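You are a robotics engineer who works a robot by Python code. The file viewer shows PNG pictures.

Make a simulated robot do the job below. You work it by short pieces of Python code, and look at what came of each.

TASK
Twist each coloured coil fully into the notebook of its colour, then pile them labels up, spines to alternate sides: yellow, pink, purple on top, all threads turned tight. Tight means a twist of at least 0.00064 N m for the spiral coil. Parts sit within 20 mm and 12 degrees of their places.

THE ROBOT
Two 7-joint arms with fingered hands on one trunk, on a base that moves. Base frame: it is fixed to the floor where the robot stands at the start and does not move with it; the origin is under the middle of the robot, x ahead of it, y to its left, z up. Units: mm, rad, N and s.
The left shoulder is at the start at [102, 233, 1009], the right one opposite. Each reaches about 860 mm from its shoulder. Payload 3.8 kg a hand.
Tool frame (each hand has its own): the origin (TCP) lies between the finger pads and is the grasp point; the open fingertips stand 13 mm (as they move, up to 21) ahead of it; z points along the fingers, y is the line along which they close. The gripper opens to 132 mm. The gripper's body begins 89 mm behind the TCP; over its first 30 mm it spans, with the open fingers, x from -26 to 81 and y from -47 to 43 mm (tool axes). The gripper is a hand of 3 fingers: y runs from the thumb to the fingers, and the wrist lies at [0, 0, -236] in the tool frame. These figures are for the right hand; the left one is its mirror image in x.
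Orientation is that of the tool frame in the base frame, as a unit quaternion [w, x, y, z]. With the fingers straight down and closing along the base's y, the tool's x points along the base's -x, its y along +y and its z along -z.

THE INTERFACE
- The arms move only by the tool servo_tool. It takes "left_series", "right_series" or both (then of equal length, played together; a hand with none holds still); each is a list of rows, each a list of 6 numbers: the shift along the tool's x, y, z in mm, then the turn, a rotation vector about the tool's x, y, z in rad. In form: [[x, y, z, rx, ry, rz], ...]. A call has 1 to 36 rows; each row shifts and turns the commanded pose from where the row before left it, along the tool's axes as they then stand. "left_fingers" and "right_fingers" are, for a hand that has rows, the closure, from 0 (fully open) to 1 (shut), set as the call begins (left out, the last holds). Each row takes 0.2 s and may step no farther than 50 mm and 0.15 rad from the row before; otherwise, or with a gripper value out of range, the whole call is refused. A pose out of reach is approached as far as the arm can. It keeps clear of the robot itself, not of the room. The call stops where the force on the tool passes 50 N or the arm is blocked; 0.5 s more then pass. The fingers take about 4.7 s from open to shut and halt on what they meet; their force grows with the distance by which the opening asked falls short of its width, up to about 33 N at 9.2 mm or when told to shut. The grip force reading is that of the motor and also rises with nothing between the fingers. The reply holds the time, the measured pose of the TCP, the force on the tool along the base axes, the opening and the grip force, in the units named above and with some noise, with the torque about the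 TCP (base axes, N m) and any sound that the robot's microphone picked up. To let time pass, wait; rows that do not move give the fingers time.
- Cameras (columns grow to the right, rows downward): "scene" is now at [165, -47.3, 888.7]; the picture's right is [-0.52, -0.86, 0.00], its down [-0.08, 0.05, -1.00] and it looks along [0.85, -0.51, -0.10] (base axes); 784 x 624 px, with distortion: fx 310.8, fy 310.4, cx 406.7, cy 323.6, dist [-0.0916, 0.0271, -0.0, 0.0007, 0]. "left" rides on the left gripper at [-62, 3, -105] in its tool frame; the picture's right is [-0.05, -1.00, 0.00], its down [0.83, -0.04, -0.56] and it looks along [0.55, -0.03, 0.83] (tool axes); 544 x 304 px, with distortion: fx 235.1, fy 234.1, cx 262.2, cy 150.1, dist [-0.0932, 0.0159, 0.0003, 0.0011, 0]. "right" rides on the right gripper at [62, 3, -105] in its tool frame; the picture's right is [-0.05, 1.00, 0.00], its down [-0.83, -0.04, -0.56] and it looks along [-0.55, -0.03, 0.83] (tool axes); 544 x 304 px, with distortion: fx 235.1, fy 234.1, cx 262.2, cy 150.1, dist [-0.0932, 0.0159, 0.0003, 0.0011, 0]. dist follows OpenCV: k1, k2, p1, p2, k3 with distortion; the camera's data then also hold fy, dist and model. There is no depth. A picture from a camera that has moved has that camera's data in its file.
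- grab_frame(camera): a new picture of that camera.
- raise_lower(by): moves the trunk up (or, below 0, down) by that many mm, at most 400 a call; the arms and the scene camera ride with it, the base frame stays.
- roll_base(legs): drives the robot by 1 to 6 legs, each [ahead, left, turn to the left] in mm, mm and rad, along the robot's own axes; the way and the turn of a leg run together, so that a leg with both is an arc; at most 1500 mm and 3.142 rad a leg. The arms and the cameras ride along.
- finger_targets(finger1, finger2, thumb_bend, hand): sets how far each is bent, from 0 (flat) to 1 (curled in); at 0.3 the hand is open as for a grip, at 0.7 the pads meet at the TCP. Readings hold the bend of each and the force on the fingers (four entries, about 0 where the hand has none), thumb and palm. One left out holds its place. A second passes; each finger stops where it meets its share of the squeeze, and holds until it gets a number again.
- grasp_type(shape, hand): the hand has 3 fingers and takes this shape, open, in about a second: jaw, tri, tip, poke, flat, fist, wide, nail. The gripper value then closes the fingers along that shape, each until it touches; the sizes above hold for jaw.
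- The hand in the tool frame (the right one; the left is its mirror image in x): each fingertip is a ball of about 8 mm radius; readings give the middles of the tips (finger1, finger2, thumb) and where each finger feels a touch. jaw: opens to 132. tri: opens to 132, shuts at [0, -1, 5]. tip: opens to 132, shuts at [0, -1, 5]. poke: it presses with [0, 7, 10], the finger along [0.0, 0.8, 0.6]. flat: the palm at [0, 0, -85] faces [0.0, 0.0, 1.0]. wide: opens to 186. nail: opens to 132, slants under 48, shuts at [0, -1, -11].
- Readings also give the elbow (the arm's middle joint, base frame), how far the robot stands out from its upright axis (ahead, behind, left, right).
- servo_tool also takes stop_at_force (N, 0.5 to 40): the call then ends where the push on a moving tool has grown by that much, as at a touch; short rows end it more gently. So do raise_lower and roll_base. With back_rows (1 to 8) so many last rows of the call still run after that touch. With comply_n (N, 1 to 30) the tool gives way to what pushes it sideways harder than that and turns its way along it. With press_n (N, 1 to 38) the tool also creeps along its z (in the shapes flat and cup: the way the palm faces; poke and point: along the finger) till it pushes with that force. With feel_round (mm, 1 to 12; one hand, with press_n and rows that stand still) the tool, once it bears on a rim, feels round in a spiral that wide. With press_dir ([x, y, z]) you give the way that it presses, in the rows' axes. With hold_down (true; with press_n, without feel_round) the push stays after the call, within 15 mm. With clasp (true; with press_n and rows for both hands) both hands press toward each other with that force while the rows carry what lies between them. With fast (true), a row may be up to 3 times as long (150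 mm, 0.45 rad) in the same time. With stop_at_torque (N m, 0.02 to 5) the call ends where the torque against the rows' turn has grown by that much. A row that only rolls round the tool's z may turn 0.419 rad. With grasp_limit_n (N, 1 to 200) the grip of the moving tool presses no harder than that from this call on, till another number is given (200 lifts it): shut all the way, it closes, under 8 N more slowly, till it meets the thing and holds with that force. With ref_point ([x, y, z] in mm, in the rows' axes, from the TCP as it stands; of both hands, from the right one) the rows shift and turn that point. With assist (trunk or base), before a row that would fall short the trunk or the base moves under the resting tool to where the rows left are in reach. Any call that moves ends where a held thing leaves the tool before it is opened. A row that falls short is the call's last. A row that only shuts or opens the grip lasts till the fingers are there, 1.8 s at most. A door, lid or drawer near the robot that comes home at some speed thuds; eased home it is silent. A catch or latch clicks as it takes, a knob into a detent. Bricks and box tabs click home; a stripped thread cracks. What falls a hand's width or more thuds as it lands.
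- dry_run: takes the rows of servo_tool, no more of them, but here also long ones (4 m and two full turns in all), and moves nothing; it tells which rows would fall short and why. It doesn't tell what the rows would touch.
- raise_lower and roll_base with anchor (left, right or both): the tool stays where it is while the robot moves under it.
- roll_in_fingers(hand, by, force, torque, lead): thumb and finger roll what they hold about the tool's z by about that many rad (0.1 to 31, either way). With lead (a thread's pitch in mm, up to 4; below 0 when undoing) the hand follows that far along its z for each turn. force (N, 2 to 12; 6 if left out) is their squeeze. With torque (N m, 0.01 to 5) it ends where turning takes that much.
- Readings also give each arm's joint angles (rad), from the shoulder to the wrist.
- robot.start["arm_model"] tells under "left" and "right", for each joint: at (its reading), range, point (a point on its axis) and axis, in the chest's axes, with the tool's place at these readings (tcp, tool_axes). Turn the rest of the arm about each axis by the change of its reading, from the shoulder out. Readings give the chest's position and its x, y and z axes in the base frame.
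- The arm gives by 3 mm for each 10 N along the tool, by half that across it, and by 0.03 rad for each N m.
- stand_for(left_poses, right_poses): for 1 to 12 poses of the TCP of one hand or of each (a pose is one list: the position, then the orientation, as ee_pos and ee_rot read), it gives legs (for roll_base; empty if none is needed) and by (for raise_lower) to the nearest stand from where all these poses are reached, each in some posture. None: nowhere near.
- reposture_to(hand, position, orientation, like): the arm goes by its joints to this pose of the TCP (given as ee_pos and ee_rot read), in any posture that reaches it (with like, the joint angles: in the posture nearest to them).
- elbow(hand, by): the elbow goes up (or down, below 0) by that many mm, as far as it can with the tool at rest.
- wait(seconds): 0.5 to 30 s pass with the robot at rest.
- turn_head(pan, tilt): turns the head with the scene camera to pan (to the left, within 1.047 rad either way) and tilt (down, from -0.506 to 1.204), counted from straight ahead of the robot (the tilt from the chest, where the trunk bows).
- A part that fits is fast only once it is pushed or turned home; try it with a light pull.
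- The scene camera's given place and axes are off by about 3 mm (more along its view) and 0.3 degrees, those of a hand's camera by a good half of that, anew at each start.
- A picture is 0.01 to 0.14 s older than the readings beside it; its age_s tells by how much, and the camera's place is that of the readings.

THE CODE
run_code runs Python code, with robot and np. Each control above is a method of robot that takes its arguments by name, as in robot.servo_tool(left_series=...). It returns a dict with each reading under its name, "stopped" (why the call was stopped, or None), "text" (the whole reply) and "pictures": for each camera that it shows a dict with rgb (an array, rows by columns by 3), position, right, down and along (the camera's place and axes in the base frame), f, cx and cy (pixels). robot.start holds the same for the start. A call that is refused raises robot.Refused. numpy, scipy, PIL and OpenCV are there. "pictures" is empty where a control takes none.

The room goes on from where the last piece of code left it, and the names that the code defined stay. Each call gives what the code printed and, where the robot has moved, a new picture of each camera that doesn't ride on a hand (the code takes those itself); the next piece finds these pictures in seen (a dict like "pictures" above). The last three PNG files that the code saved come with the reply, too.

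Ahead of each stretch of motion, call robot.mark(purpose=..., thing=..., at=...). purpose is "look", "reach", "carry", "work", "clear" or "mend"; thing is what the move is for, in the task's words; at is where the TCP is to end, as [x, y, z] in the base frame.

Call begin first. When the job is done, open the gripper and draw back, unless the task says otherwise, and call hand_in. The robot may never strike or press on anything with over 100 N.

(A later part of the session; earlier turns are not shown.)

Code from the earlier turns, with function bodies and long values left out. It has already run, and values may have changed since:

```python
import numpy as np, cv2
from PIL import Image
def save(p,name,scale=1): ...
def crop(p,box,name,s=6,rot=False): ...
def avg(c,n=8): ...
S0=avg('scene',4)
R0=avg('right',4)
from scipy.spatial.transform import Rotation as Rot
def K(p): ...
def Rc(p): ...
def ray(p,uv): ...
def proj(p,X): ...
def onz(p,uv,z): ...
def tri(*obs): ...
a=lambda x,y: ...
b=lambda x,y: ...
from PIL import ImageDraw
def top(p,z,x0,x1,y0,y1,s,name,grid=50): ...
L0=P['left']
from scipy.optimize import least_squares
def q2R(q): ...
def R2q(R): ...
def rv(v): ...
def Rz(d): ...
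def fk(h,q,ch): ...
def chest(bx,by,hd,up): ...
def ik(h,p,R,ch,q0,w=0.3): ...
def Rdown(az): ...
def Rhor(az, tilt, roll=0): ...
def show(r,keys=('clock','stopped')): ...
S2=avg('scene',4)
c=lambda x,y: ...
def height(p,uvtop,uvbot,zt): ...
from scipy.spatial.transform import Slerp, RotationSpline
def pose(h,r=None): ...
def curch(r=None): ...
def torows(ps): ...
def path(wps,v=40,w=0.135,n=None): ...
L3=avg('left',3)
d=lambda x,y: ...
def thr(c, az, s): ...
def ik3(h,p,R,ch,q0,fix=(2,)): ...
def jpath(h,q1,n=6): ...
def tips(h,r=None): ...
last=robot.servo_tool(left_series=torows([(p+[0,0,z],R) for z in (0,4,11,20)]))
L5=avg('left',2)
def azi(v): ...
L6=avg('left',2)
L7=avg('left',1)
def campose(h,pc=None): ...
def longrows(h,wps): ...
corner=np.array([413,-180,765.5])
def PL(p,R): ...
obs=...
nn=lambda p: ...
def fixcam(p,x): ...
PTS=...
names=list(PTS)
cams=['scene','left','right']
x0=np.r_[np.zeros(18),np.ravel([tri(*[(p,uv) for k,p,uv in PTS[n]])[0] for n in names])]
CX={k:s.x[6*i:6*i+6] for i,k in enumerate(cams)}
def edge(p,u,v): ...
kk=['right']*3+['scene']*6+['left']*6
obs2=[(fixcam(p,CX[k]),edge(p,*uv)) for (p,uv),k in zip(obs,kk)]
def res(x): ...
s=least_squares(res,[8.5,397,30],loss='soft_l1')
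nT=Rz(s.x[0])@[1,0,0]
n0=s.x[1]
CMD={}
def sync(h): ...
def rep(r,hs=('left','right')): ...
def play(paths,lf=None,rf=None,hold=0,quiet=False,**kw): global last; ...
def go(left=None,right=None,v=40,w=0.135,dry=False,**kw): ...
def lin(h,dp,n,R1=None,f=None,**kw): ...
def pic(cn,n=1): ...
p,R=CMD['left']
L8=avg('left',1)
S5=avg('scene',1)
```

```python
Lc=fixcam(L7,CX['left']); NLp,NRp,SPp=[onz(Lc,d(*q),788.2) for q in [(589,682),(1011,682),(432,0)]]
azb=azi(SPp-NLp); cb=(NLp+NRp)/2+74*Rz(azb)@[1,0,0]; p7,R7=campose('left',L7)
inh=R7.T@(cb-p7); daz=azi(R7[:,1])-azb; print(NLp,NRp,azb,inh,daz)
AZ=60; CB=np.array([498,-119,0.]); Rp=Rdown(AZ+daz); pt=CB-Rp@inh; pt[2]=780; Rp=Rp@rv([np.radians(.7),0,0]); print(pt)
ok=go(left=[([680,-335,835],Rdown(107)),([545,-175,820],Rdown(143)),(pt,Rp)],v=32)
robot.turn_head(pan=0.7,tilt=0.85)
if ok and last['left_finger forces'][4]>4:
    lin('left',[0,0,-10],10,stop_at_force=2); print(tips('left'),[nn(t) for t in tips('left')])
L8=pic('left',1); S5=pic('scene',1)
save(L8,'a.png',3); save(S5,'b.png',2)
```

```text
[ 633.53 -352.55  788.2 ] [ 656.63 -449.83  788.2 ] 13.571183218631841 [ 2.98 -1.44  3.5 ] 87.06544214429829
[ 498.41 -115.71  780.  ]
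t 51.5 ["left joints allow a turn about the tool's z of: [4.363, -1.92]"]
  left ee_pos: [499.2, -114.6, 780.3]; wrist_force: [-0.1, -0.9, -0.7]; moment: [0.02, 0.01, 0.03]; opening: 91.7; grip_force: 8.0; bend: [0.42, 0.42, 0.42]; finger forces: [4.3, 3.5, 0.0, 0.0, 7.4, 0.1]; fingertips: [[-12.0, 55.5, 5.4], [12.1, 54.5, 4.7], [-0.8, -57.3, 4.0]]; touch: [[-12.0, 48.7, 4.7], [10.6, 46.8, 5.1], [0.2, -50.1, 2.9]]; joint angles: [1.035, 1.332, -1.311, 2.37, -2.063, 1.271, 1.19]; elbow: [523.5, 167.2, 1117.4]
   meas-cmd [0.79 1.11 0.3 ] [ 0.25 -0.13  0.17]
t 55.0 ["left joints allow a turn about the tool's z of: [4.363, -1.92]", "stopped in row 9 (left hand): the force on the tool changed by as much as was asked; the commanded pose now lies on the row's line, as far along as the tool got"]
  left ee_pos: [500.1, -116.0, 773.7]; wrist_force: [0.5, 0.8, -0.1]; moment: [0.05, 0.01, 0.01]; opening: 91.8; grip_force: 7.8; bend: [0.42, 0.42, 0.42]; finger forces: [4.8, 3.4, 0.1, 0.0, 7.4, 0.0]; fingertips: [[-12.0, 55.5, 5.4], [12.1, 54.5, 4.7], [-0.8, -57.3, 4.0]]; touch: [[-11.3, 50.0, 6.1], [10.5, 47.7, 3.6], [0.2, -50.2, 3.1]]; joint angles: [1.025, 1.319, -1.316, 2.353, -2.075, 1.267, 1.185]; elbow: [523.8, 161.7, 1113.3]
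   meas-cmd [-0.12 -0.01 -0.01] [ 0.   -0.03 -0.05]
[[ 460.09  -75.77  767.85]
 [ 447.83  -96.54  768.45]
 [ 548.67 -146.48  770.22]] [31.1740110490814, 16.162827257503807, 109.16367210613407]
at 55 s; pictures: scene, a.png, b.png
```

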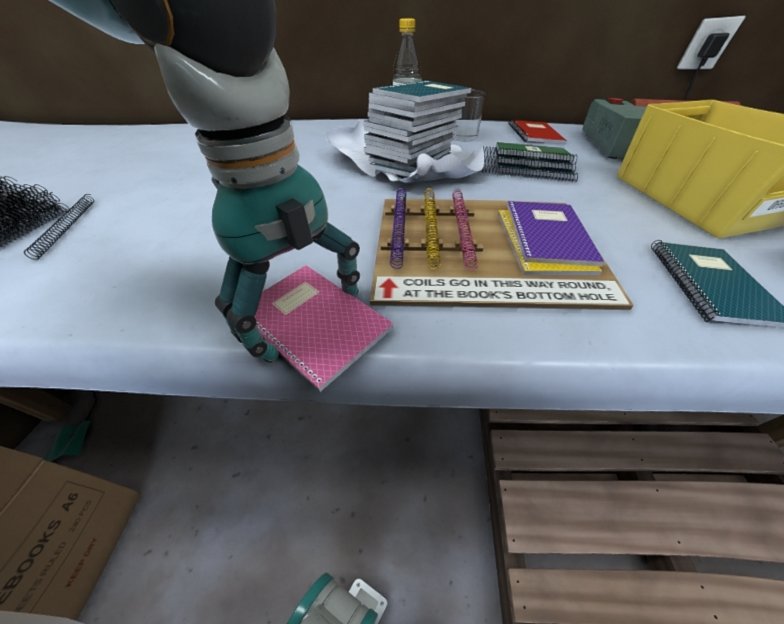

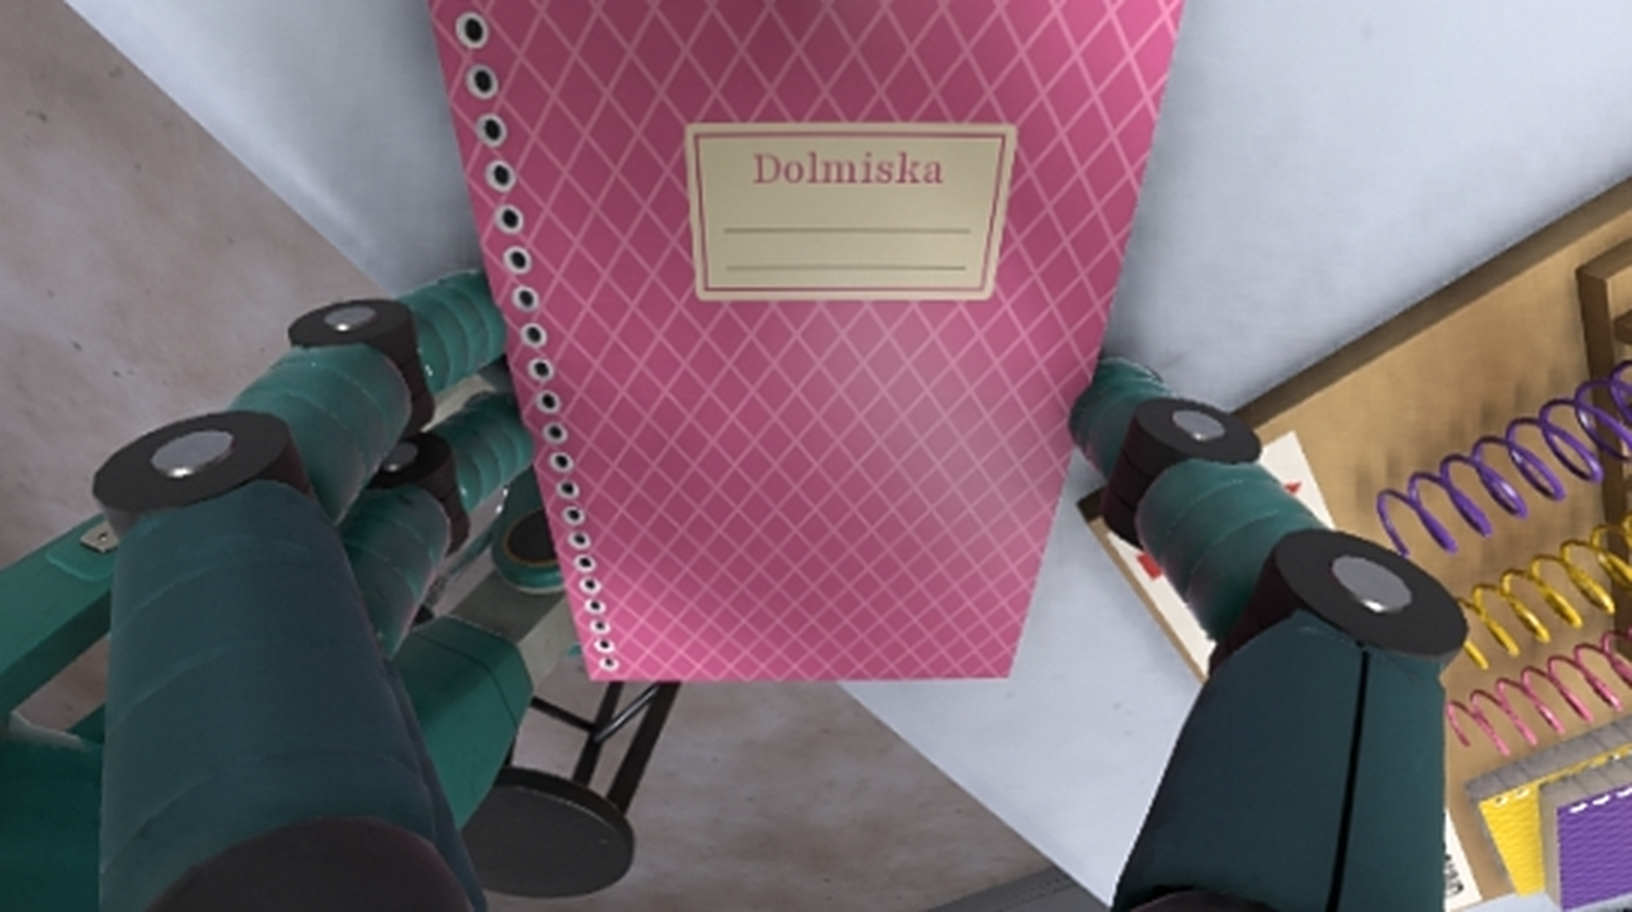

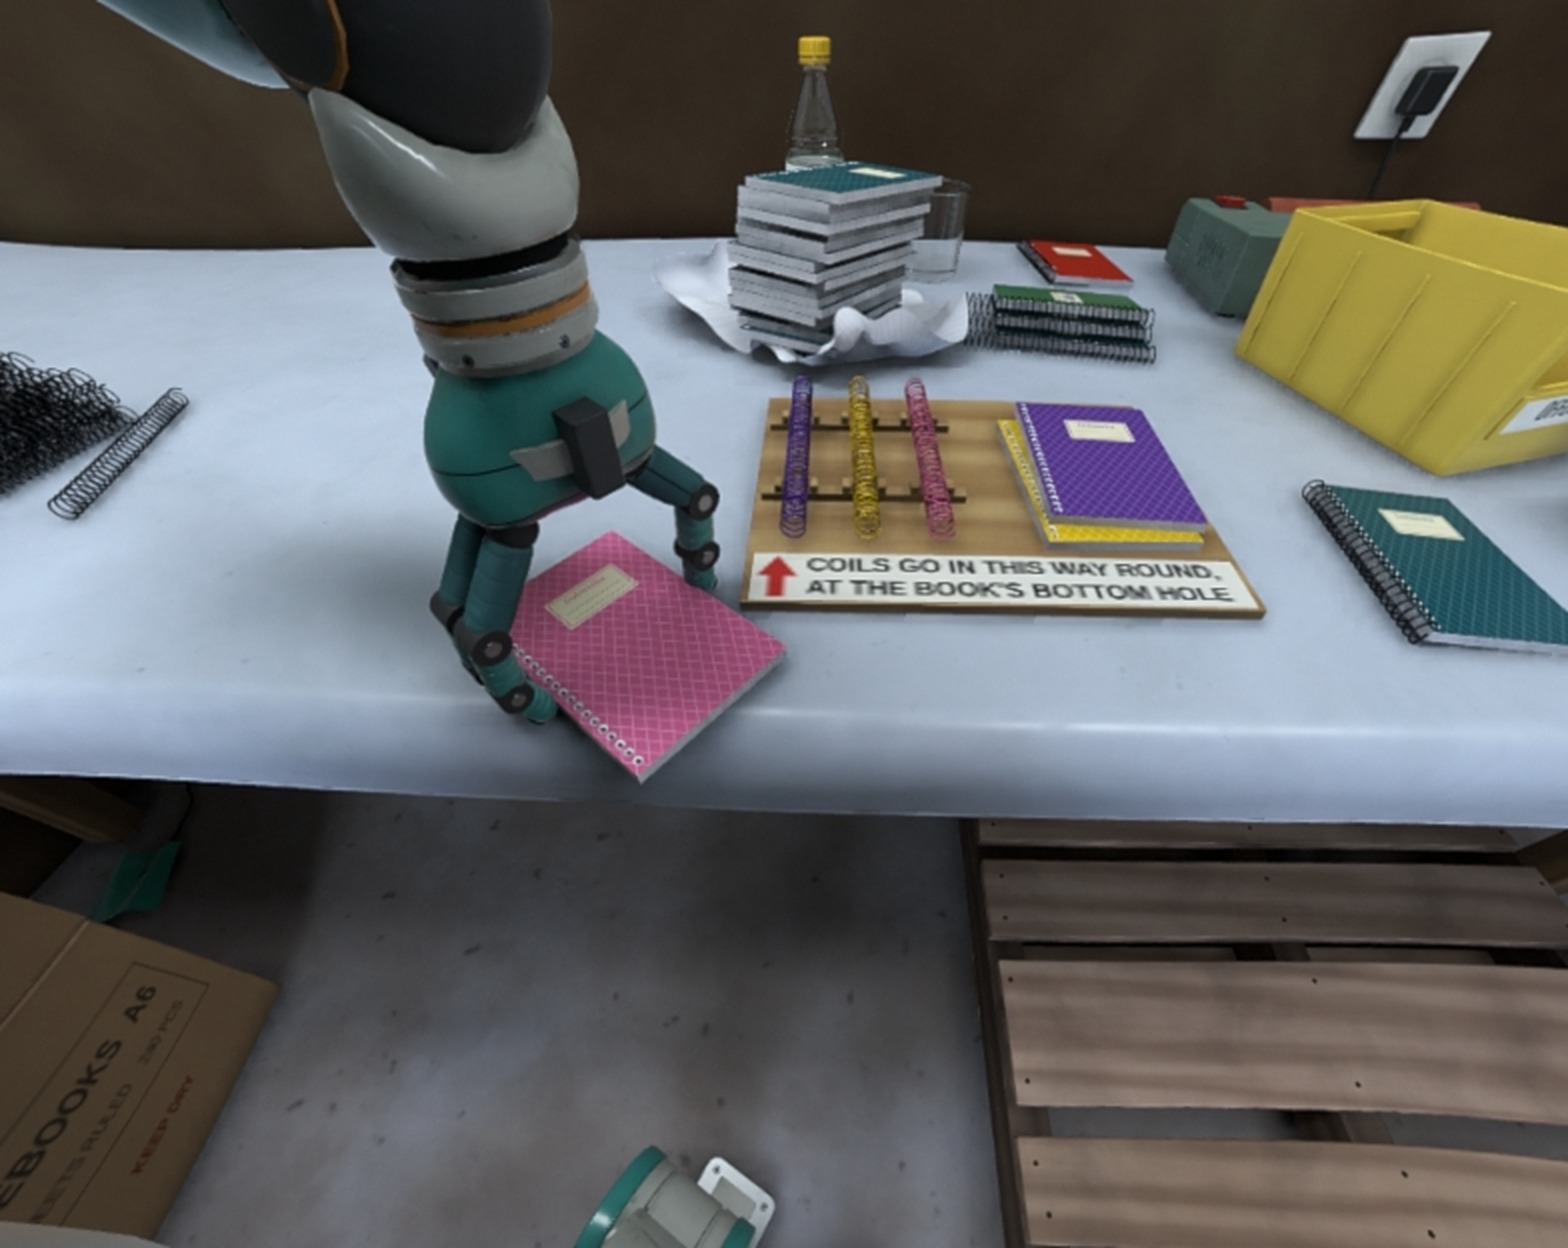

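```python
print(onz(S5,(32,253),770),onz(S5,(88,200),770))
robot.mark(purpose='clear',thing='pink notebook',at=list(CMD['left'][0]))
lin('left',[0,0,0],1,f=0.44,hold=1,grasp_limit_n=8)
S6=pic('scene',2); crop(S6,(200,240,420,410),'b.png',6)
```

```text
[542.26 326.58 770.  ] [692.83 392.48 770.  ]
t 56.4 ["left joints allow a turn about the tool's z of: [4.363, -1.92]"]
  left ee_pos: [499.1, -116.2, 774.1]; wrist_force: [0.2, 0.0, -0.2]; mean force: [0.24, 0.16, -0.14]; moment: [-0.02, -0.01, 0.03]; opening: 100.7; grip_force: 0.0; bend: [0.38, 0.39, 0.4]; finger forces: [0.0, 0.0, 0.1, 0.1, 0.0, 0.0]; fingertips: [[-11.7, 60.2, 5.0], [11.9, 60.8, 4.5], [-0.1, -62.5, 4.2]]; joint angles: [1.023, 1.319, -1.316, 2.356, -2.08, 1.267, 1.19]; elbow: [523.6, 165.0, 1112.2]
   meas-cmd [-1.12 -0.21  0.39] [ 0.   -0.03 -0.05]
at 56 s; pictures: scene, b.png
```

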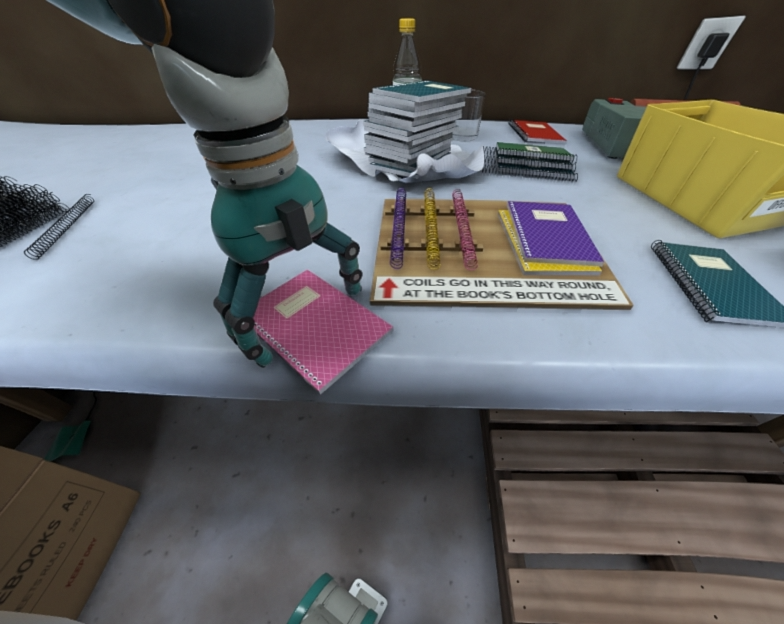

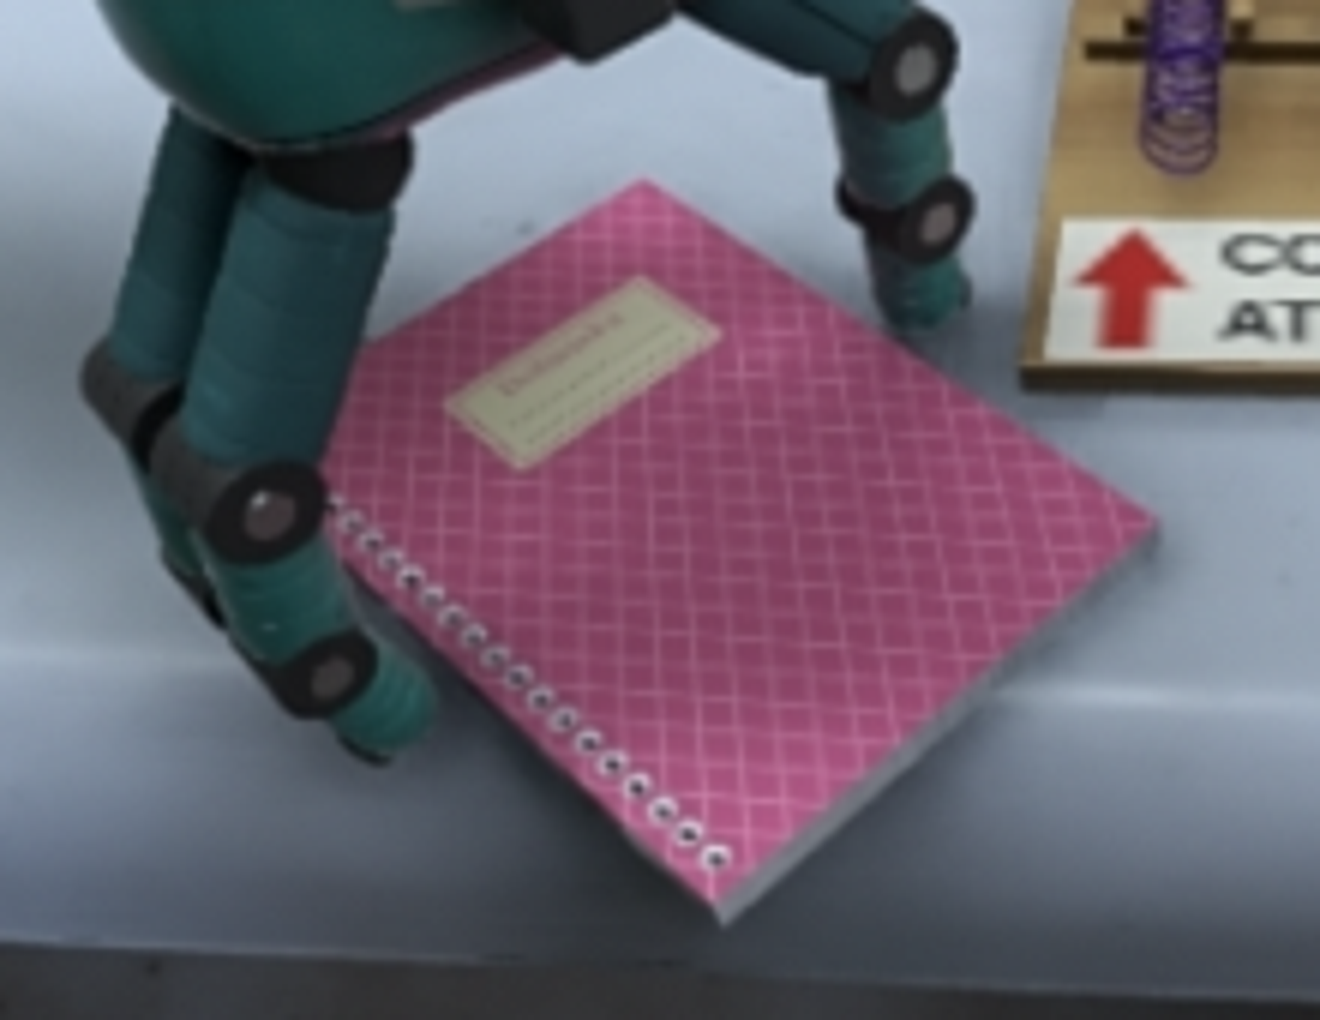

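```python
e6=lambda x,y:(200+x/6-.5,240+y/6-.5)
cs=[onz(S6,e6(*q),767.8) for q in [(718,906),(1159,519),(643,177)]]; print(np.array(cs),np.linalg.norm(cs[0]-cs[1]),np.linalg.norm(cs[2]-cs[1]),azi(cs[2]-cs[1]))
cb=(cs[0]+cs[2])/2; azb=azi(cs[2]-cs[1]); print(cb,nn(cb))
def holdpose(cb,azb):
    R=Rdown(azb+4)@rv([0,np.radians(3.5),0]); p=np.array(cb)+Rz(azb)@[1,-28,0]; p[2]=767.8+12.5; return p,R
ph,Rh=holdpose(cb,azb); print(ph,[Rz(-azb)@(ph+Rh@np.array(t)-cb) for t in [(-12,56,5),(12,56,5),(0,-58,4.5)]])
robot.mark(purpose='reach',thing='pink notebook',at=list(ph))
p,R=CMD['left']
ok=go(left=[(p+[0,0,20],R),(ph+[0,0,14],Rz(15)@Rh),(ph+[0,0,4],Rh)],v=20)
print(tips('left'))
L9=pic('left',2); save(L9,'a.png',3)
pg=np.array([520,-297,825.]); Rpg=Rhor(10,20)
for q3 in (-1.1,-0.9):
    q1,e=ik3('right',pg,Rpg,curch(),[0.5,0.3,q3,1.8,-0.6,-.7,2.5]); print(q1,e)
jpath('right',q1,9)
```

```text
[[ 420.2  -159.13  767.8 ]
 [ 505.11 -206.58  767.8 ]
 [ 576.63  -81.8   767.8 ]] 97.26725521425982 143.81667789504758 60.18213580985257
[ 498.41 -120.46  767.8 ] 62.97265834853761
[ 523.2  -133.52  780.3 ] [array([ 57.68, -35.74,   6.78]), array([ 56.01, -11.84,   8.24]), array([-56.88, -31.77,   8.01])]
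t 59.3 ["left joints allow a turn about the tool's z of: [2.618, -3.665]"]
  left ee_pos: [522.7, -134.0, 783.7]; wrist_force: [-0.6, -0.5, -0.6]; moment: [0.01, -0.01, -0.02]; opening: 100.7; grip_force: 0.1; bend: [0.38, 0.38, 0.4]; finger forces: [0.0, 0.0, 0.0, 0.0, 0.0, 0.0]; fingertips: [[-11.7, 60.2, 5.0], [11.9, 60.8, 4.5], [-0.1, -62.5, 4.2]]; joint angles: [1.197, 1.279, -1.412, 2.231, -1.89, 1.237, -0.342]; elbow: [547.2, 137.5, 1130.0]
   meas-cmd [-0.5  -0.48 -0.6 ] [-0.31  0.1  -0.08]
[[ 559.21  -84.84  777.66]
 [ 538.31  -74.02  779.58]
 [ 495.26 -190.18  779.85]]
[ 0.44  0.34 -1.09  2.06 -0.54 -0.94  2.49] 0.00021031302980889174
[ 0.22  0.19 -0.9   2.06 -0.47 -0.8   2.15] 0.00018061041718155327
0.0 [ 304.5  -686.74  991.7 ] z [ 0. -0. -1.] x [-0.92  0.4  -0.  ] elb [  32.83 -718.63 1349.34]
0.12 [ 297.98 -742.22  938.92] z [ 0.12 -0.04 -0.99] x [-0.68  0.72 -0.11] elb [  -8.45 -750.82 1281.35]
0.25 [ 294.49 -766.6   871.56] z [ 0.22 -0.07 -0.97] x [-0.36  0.92 -0.14] elb [ -37.86 -765.11 1202.06]
0.38 [ 302.77 -755.68  799.74] z [ 0.31 -0.08 -0.95] x [-0.02  1.   -0.09] elb [ -53.06 -760.41 1117.66]
0.5 [ 327.93 -709.31  736.68] z [ 0.41 -0.06 -0.91] x [0.27 0.96 0.05] elb [ -53.24 -736.83 1034.84]
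0.62 [ 370.05 -631.19  696.64] z [ 0.53 -0.03 -0.85] x [0.47 0.84 0.27] elb [ -39.23 -695.73  960.16]
0.75 [ 423.71 -528.67  692.67] z [ 0.67  0.03 -0.74] x [0.55 0.65 0.52] elb [ -13.33 -639.62  899.49]
0.88 [ 478.39 -412.61  734.32] z [ 0.81  0.1  -0.58] x [0.5  0.39 0.77] elb [  20.95 -572.01  857.45]
1.0 [ 520. -297.  825.] z [ 0.93  0.16 -0.34] x [0.34 0.06 0.94] elb [  59.33 -497.16  837.09]
at 59 s; pictures: scene, a.png
```

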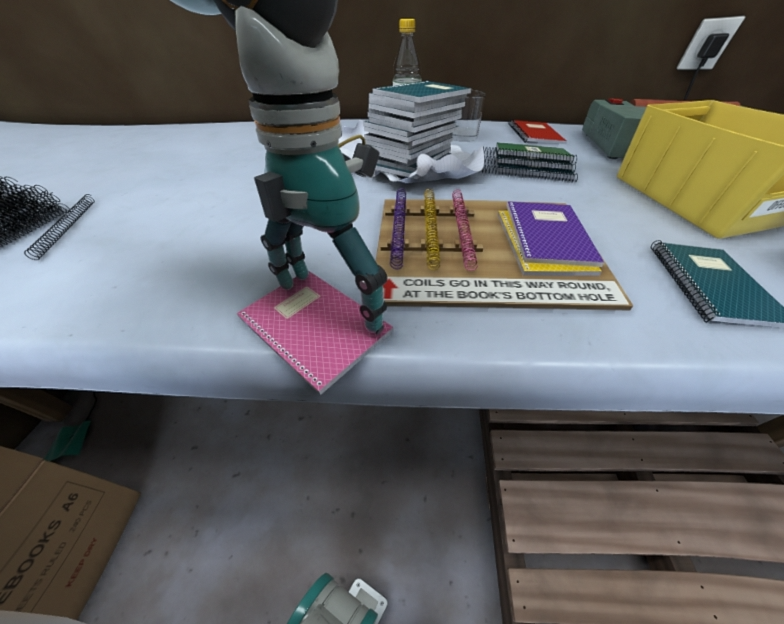

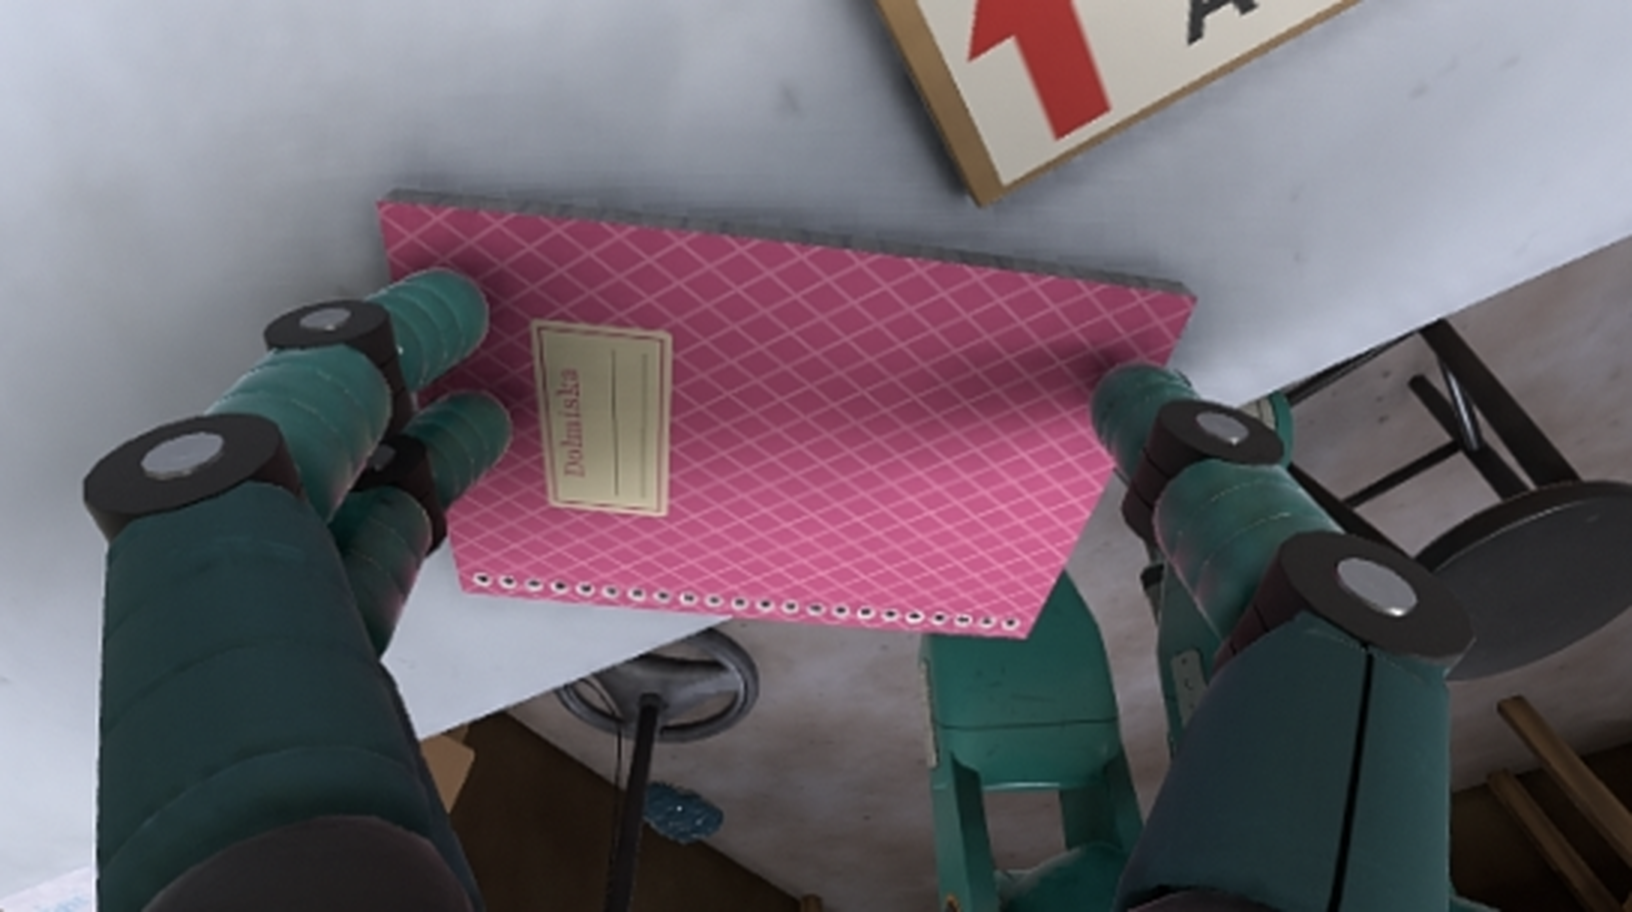

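```python
robot.mark(purpose='work',thing='pink notebook',at=list(ph))
Rh2=Rh@rv([np.radians(-1.0),0,0])
lin('left',[1,1.5,-3],2,R1=Rh2,hold=6,press_n=7,hold_down=True); print(tips('left'))
q0=np.array(last['right_joint angles']); q1,e=ik3('right',pg,Rpg,curch(),[0.5,0.3,-1.05,1.8,-0.6,-.7,2.5])
sync('right'); W=[]
for s_ in (0.25,0.5,0.75):
    p,R,_=fk('right',q0+s_*(q1-q0),curch()); p[2]=max(p[2],{0.25:880,0.5:820,0.75:820}[s_]); W.append((p,R))
W.append((pg,Rpg))
go(right=W,dry=True)
```

```text
t 61.0 ["left joints allow a turn about the tool's z of: [2.793, -3.665]"]
  left ee_pos: [523.8, -132.6, 780.7]; wrist_force: [-0.7, -0.9, 7.7]; mean force: [-0.38, -0.3, 8.51]; still pressing with: 7; moment: [-0.11, -0.05, 0.05]; opening: 105.0; grip_force: 0.0; bend: [0.38, 0.38, 0.38]; finger forces: [3.4, 0.0, 0.0, 0.0, 4.5, 0.0]; fingertips: [[-11.4, 61.2, 5.4], [11.9, 60.8, 4.5], [-0.1, -62.5, 4.2]]; touch: [[-15.5, 65.2, 12.9], -, [-4.9, -68.1, 13.4]]; joint angles: [1.196, 1.267, -1.415, 2.224, -1.904, 1.25, -0.335]; elbow: [547.2, 137.2, 1128.6]
   meas-cmd [ 0.29 -0.35 -0.49] [ 0.01  0.03 -0.04]
[[ 560.62  -82.41  775.17]
 [ 539.58  -72.61  777.45]
 [ 496.25 -188.66  775.95]]
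25 every row is in reach
right fingertips at the last pose, as now bent (base frame): [[541.0, -369.0, 835.0], [533.0, -370.0, 813.0], [510.0, -223.0, 824.0]]
at 61 s; pictures: scene
```

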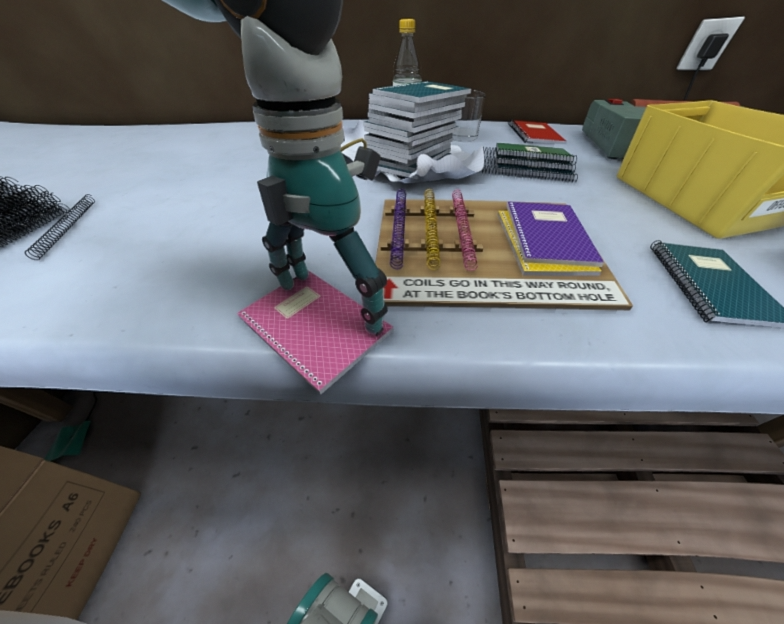

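```python
robot.mark(purpose='reach',thing='pink coil',at=[606,-279,783])
W[-1]=(np.array([545,-290,815.]),Rpg)
if go(right=W,dry=True): go(right=W,rf=0.78)
R9=pic('right',2); S9=pic('scene',2); save(R9,'a.png',3); crop(S9,(330,170,630,470),'b.png',4)
```

```text
25 every row is in reach
right fingertips at the last pose, as now bent (base frame): [[567.0, -363.0, 826.0], [559.0, -364.0, 803.0], [536.0, -217.0, 815.0]]
t 66.8 ["right joints allow a turn about the tool's z of: [0.0, -6.283]"]
  right ee_pos: [545.8, -290.0, 817.8]; wrist_force: [-0.3, -0.9, 0.8]; moment: [0.01, -0.02, -0.01]; opening: 28.0; grip_force: 0.0; bend: [0.61, 0.61, 0.62]; finger forces: [0.1, 0.0, 0.1, 0.0, 0.0, 0.1]; fingertips: [[11.4, 22.2, 5.0], [-12.4, 21.8, 4.7], [-0.3, -23.9, 4.5]]; joint angles: [0.106, -0.03, -0.742, 1.948, -0.342, -0.672, 1.799]; elbow: [51.0, -423.0, 835.3]
   meas-cmd [ 0.8 -0.   2.8] [-0.18  0.18 -0.17]
at 67 s; pictures: scene, a.png, b.png
```

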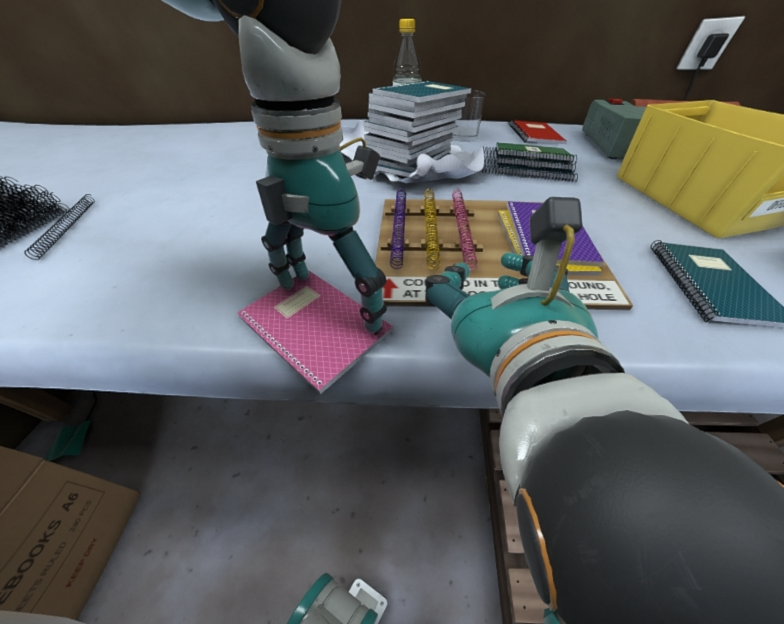

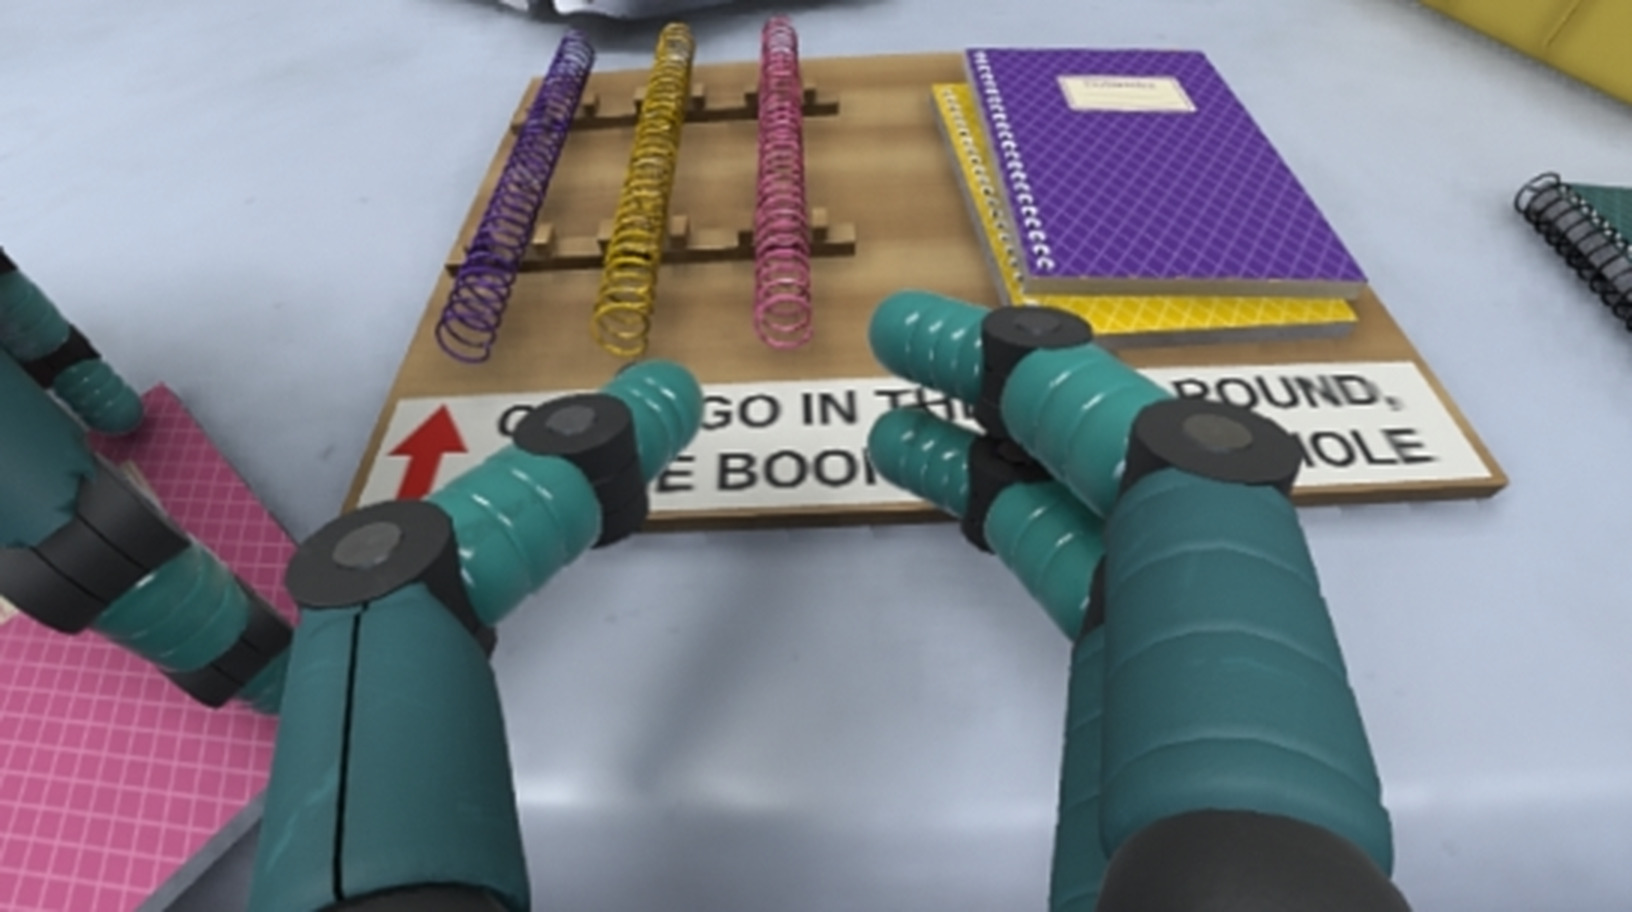

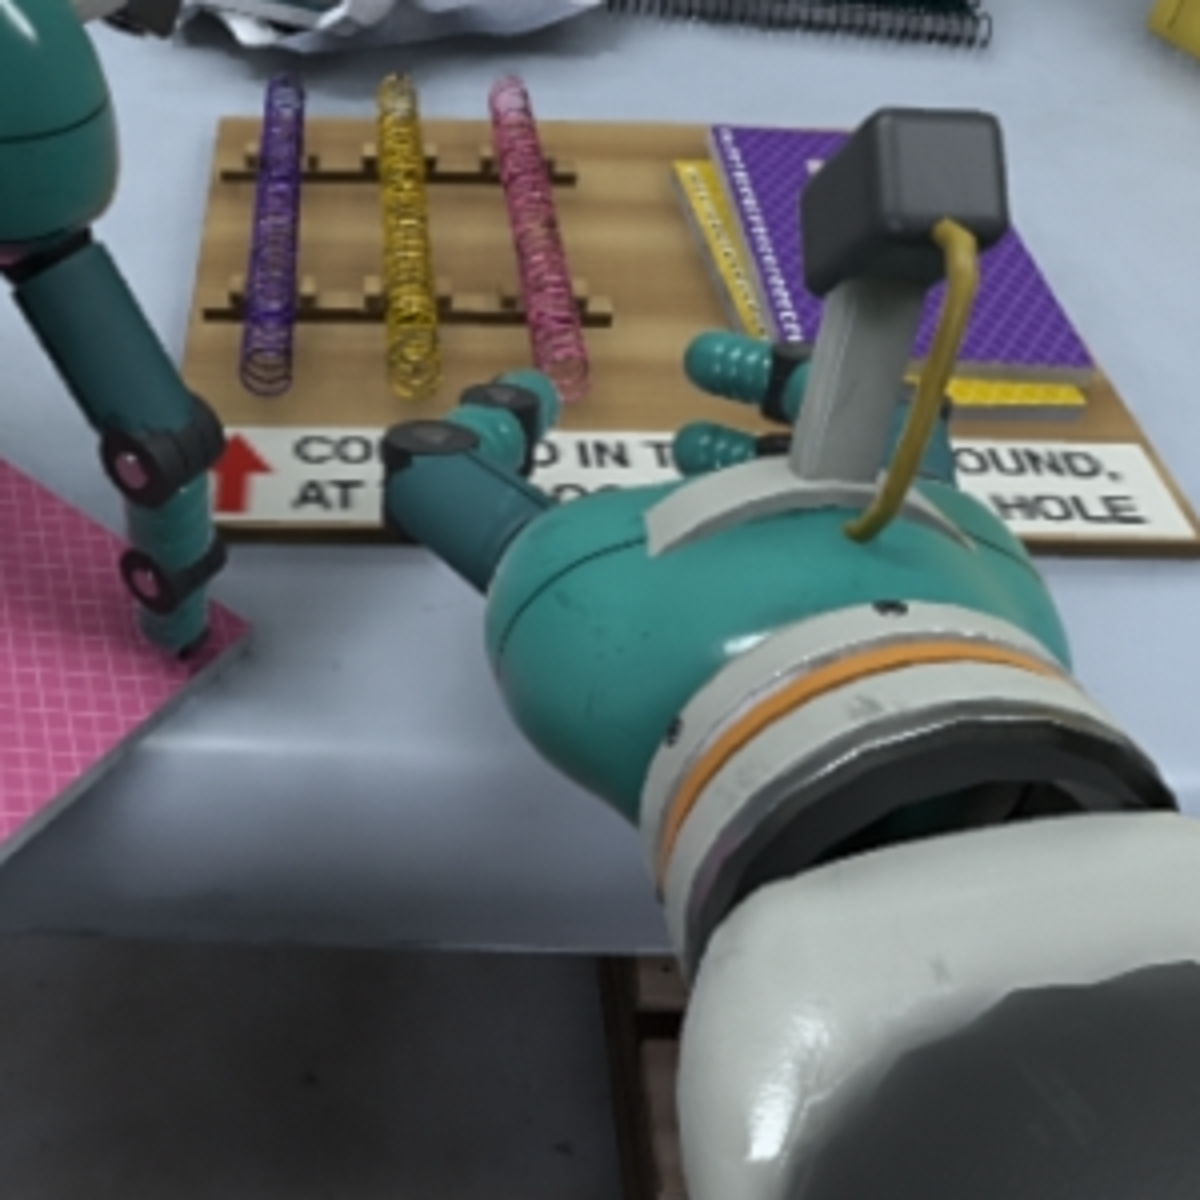

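```python
from scipy.ndimage import map_coordinates, gaussian_filter
from scipy.optimize import minimize
def pj(p,W):
    c=(W-p['position'])@Rc(p); x=c[:,0]/c[:,2]; y=c[:,1]/c[:,2]; k1,k2,p1,p2,k3=p['dist']; r2=x*x+y*y; f=1+k1*r2+k2*r2*r2
    return np.stack([p['f']*(x*f+2*p1*x*y+p2*(r2+2*x*x))+p['cx'],p['fy']*(y*f+p1*(r2+2*y*y)+2*p2*x*y)+p['cy']],1)
def helix(p0,ax,r,pitch,ph,s0,s1,hand=1,n=24,ref=(0,0,1.)):
    ax=ax/np.linalg.norm(ax); e1=np.array(ref)-ax*(ax@ref); e1/=np.linalg.norm(e1); e2=np.cross(ax,e1)
    s=np.linspace(s0,s1,int((s1-s0)/6.4*n)); t=ph+hand*2*np.pi*s/pitch
    return p0+s[:,None]*ax+r*(np.cos(t)[:,None]*e1+np.sin(t)[:,None]*e2)
def wire(p,col):
    I=p['rgb'].astype(float); R_,G,B_=I[...,0],I[...,1],I[...,2]; S=I.sum(2)+30
    return {'pink':(R_+B_-2*G)/S,'purple':(0.5*R_+1.5*B_-2*G)/S,'yellow':(R_+G-2*B_)/S}[col]
def overlay(p,W,box,name,s=6,col=(0,255,0)):
    im=Image.fromarray(p['rgb'].astype(np.uint8)).crop(box); im=im.resize((im.width*s,im.height*s),Image.BICUBIC); dr=ImageDraw.Draw(im)
    for w in (W if isinstance(W,list) else [W]):
        uv=(pj(p,np.array(w))+.5-box[:2])*s; dr.line([tuple(x) for x in uv],fill=col,width=1)
    if name: im.save(name)
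    return im
pr,Rr=campose('right',robot.grab_frame(camera='right')['pictures']['right'])
for nm,uv,x in [('f1 dist',(1036,326),23),('f1 mid',(1218,435),24),('th dist',(573,420),11),('th mid',(366,546),12)]:
    o,dd=ray(R9,d(*uv)); o=Rr.T@(o-pr); dd=Rr.T@dd; print(nm,o+dd*(x-o[0])/dd[0])
Lv=fixcam(L5,CX['left']); Wm=gaussian_filter(wire(Lv,'pink'),0.6)
def sc(x,hand):
    ax=Rz(x[1])@[1,0,0]; W=helix(np.array([693,x[0],781.5]),ax,x[2],x[3],x[4],-85,85,hand); uv=pj(Lv,W); return -map_coordinates(Wm,[uv[:,1],uv[:,0]],order=1).mean()
for hand in (1,-1):
    c0=sorted([(sc([y,10,7.5,pt_,ph_],hand),y,pt_,ph_) for y in (-266,-264,-262) for pt_ in np.arange(6.1,6.7,0.03) for ph_ in np.arange(0,6.28,0.4)])[:3]
    b_=min([minimize(sc,[y,10,7.5,pt_,ph_],args=(hand,),method='Powell',options=dict(direc=np.diag([.5,.3,.3,.01,.2]))) for _,y,pt_,ph_ in c0],key=lambda s:s.fun); print(hand,b_.fun,b_.x)
    if hand==1: xb=b_.x
overlay(Lv,helix(np.array([693,xb[0],781.5]),Rz(xb[1])@[1,0,0],xb[2],xb[3],xb[4],-92,92),(125,185,350,255),'a.png',7)
crop(Lv,(125,185,350,255),'b.png',7)
```

```text
f1 dist [ 23.    35.21 -18.9 ]
f1 mid [ 24.    44.73 -48.67]
th dist [ 11.   -30.48 -18.  ]
th mid [ 12.   -48.05 -46.33]
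1 -0.14388859675390353 [-264.9    10.33    5.92    6.32    4.29]
-1 -0.127078368456619 [-265.86    8.63    4.19    6.63    6.02]
at 67 s; pictures: a.png, b.png
```

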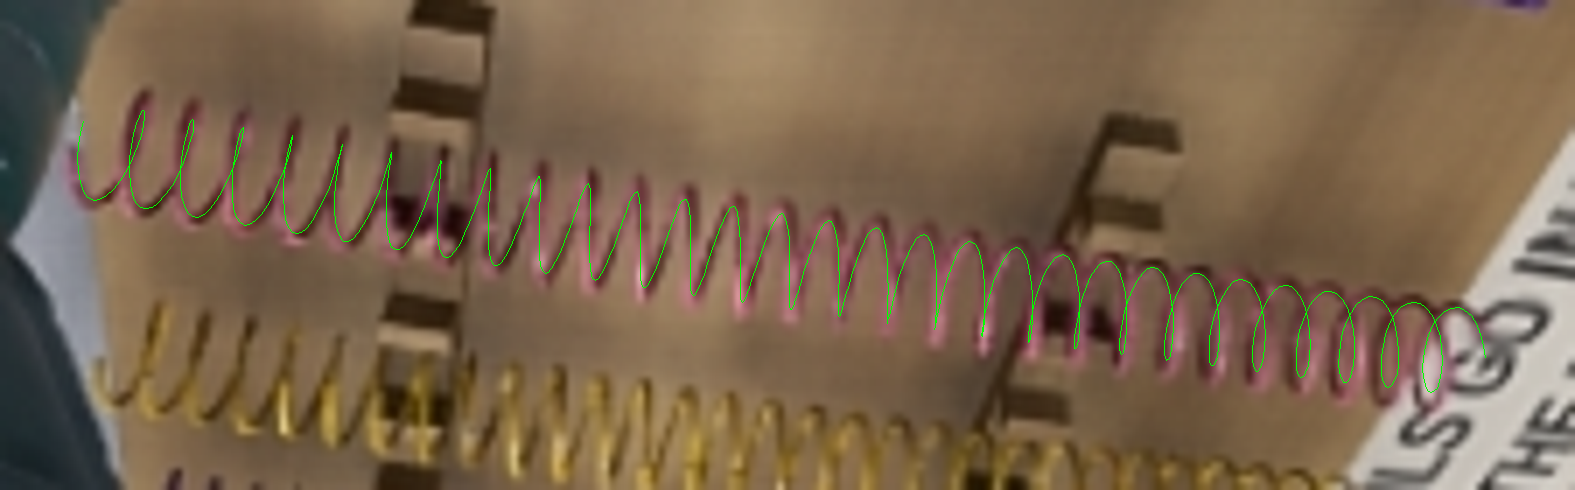

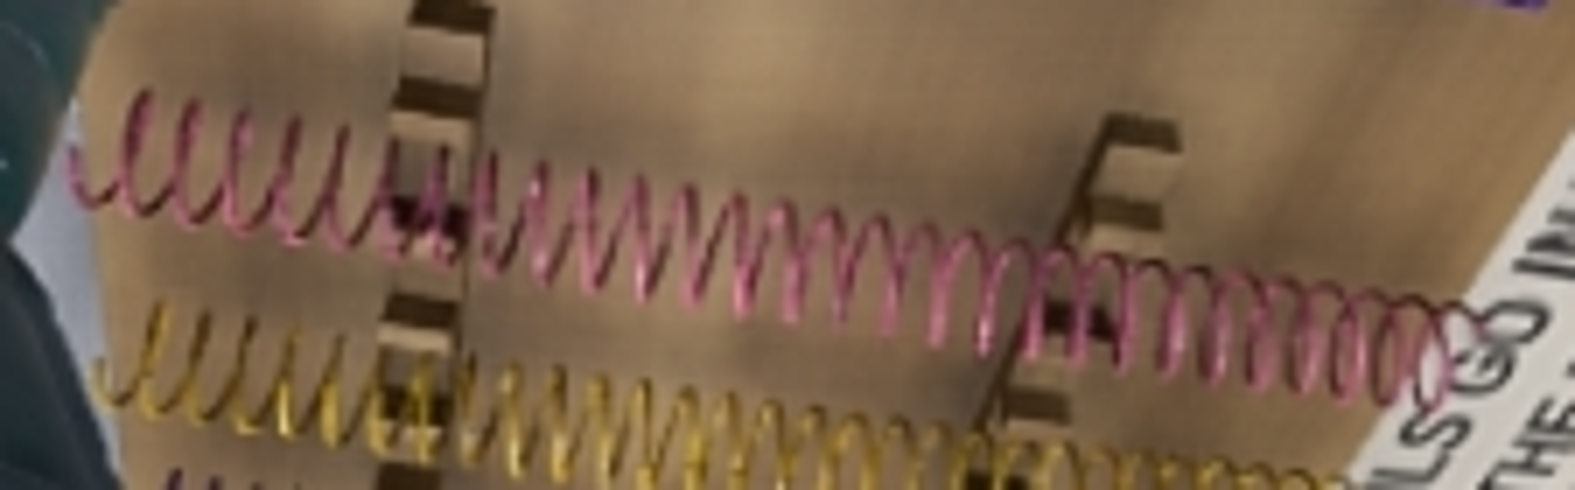

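```python
from scipy.ndimage import median_filter, grey_closing
def ridge(p,k=5):
    G=p['rgb'][...,1].astype(float); B_=grey_closing(G,size=(k,k)); return (B_-G)/(B_+20)
views=[fixcam(x,CX['left']) for x in (L3,L5,L6,L7)]+[R9]
maps=[gaussian_filter(ridge(v),0.5) for v in views]
def samp(M,uv): return map_coordinates(M,[uv[:,1],uv[:,0]],order=1,cval=0)
for v,M,rg in zip(views,maps,[(-88,88),(-88,88),(-15,40),(-15,40),(-92,-55)]):
    def sc(x):
        W=helix(np.array([693,x[0],781.5]),Rz(x[1])@[1,0,0],x[2],x[3],x[4],*rg,n=40); return -samp(M,pj(v,W)).mean()
    best=min([minimize(sc,[y,10.2,7.3,6.33,ph_],method='Nelder-Mead',options=dict(initial_simplex=np.array([y,10.2,7.3,6.33,ph_])+np.vstack([np.zeros(5),np.diag([.7,.3,.4,.02,.4])]))) for y in (-265.5,-264) for ph_ in np.arange(0,6.28,1.05)],key=lambda s:s.fun)
    print(round(best.fun,3),best.x)
    if v is views[3]: overlay(v,helix(np.array([693,best.x[0],781.5]),Rz(best.x[1])@[1,0,0],*best.x[2:],-15,60),(0,0,100,150),'a.png',7)
    if v is R9: overlay(v,helix(np.array([693,best.x[0],781.5]),Rz(best.x[1])@[1,0,0],*best.x[2:],-92,-70),(190,60,300,130),'b.png',10)
```

```text
-0.206 [-264.98    9.61    6.57    6.31   -2.83]
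-0.216 [-265.56    9.71    6.56    6.28    4.1 ]
-0.276 [-263.64    8.15    6.58    6.43    3.77]
-0.305 [-263.49    8.61    6.69    6.46    4.51]
-0.176 [-262.49   10.84    6.72    6.3     1.14]
at 67 s; pictures: a.png, b.png
```

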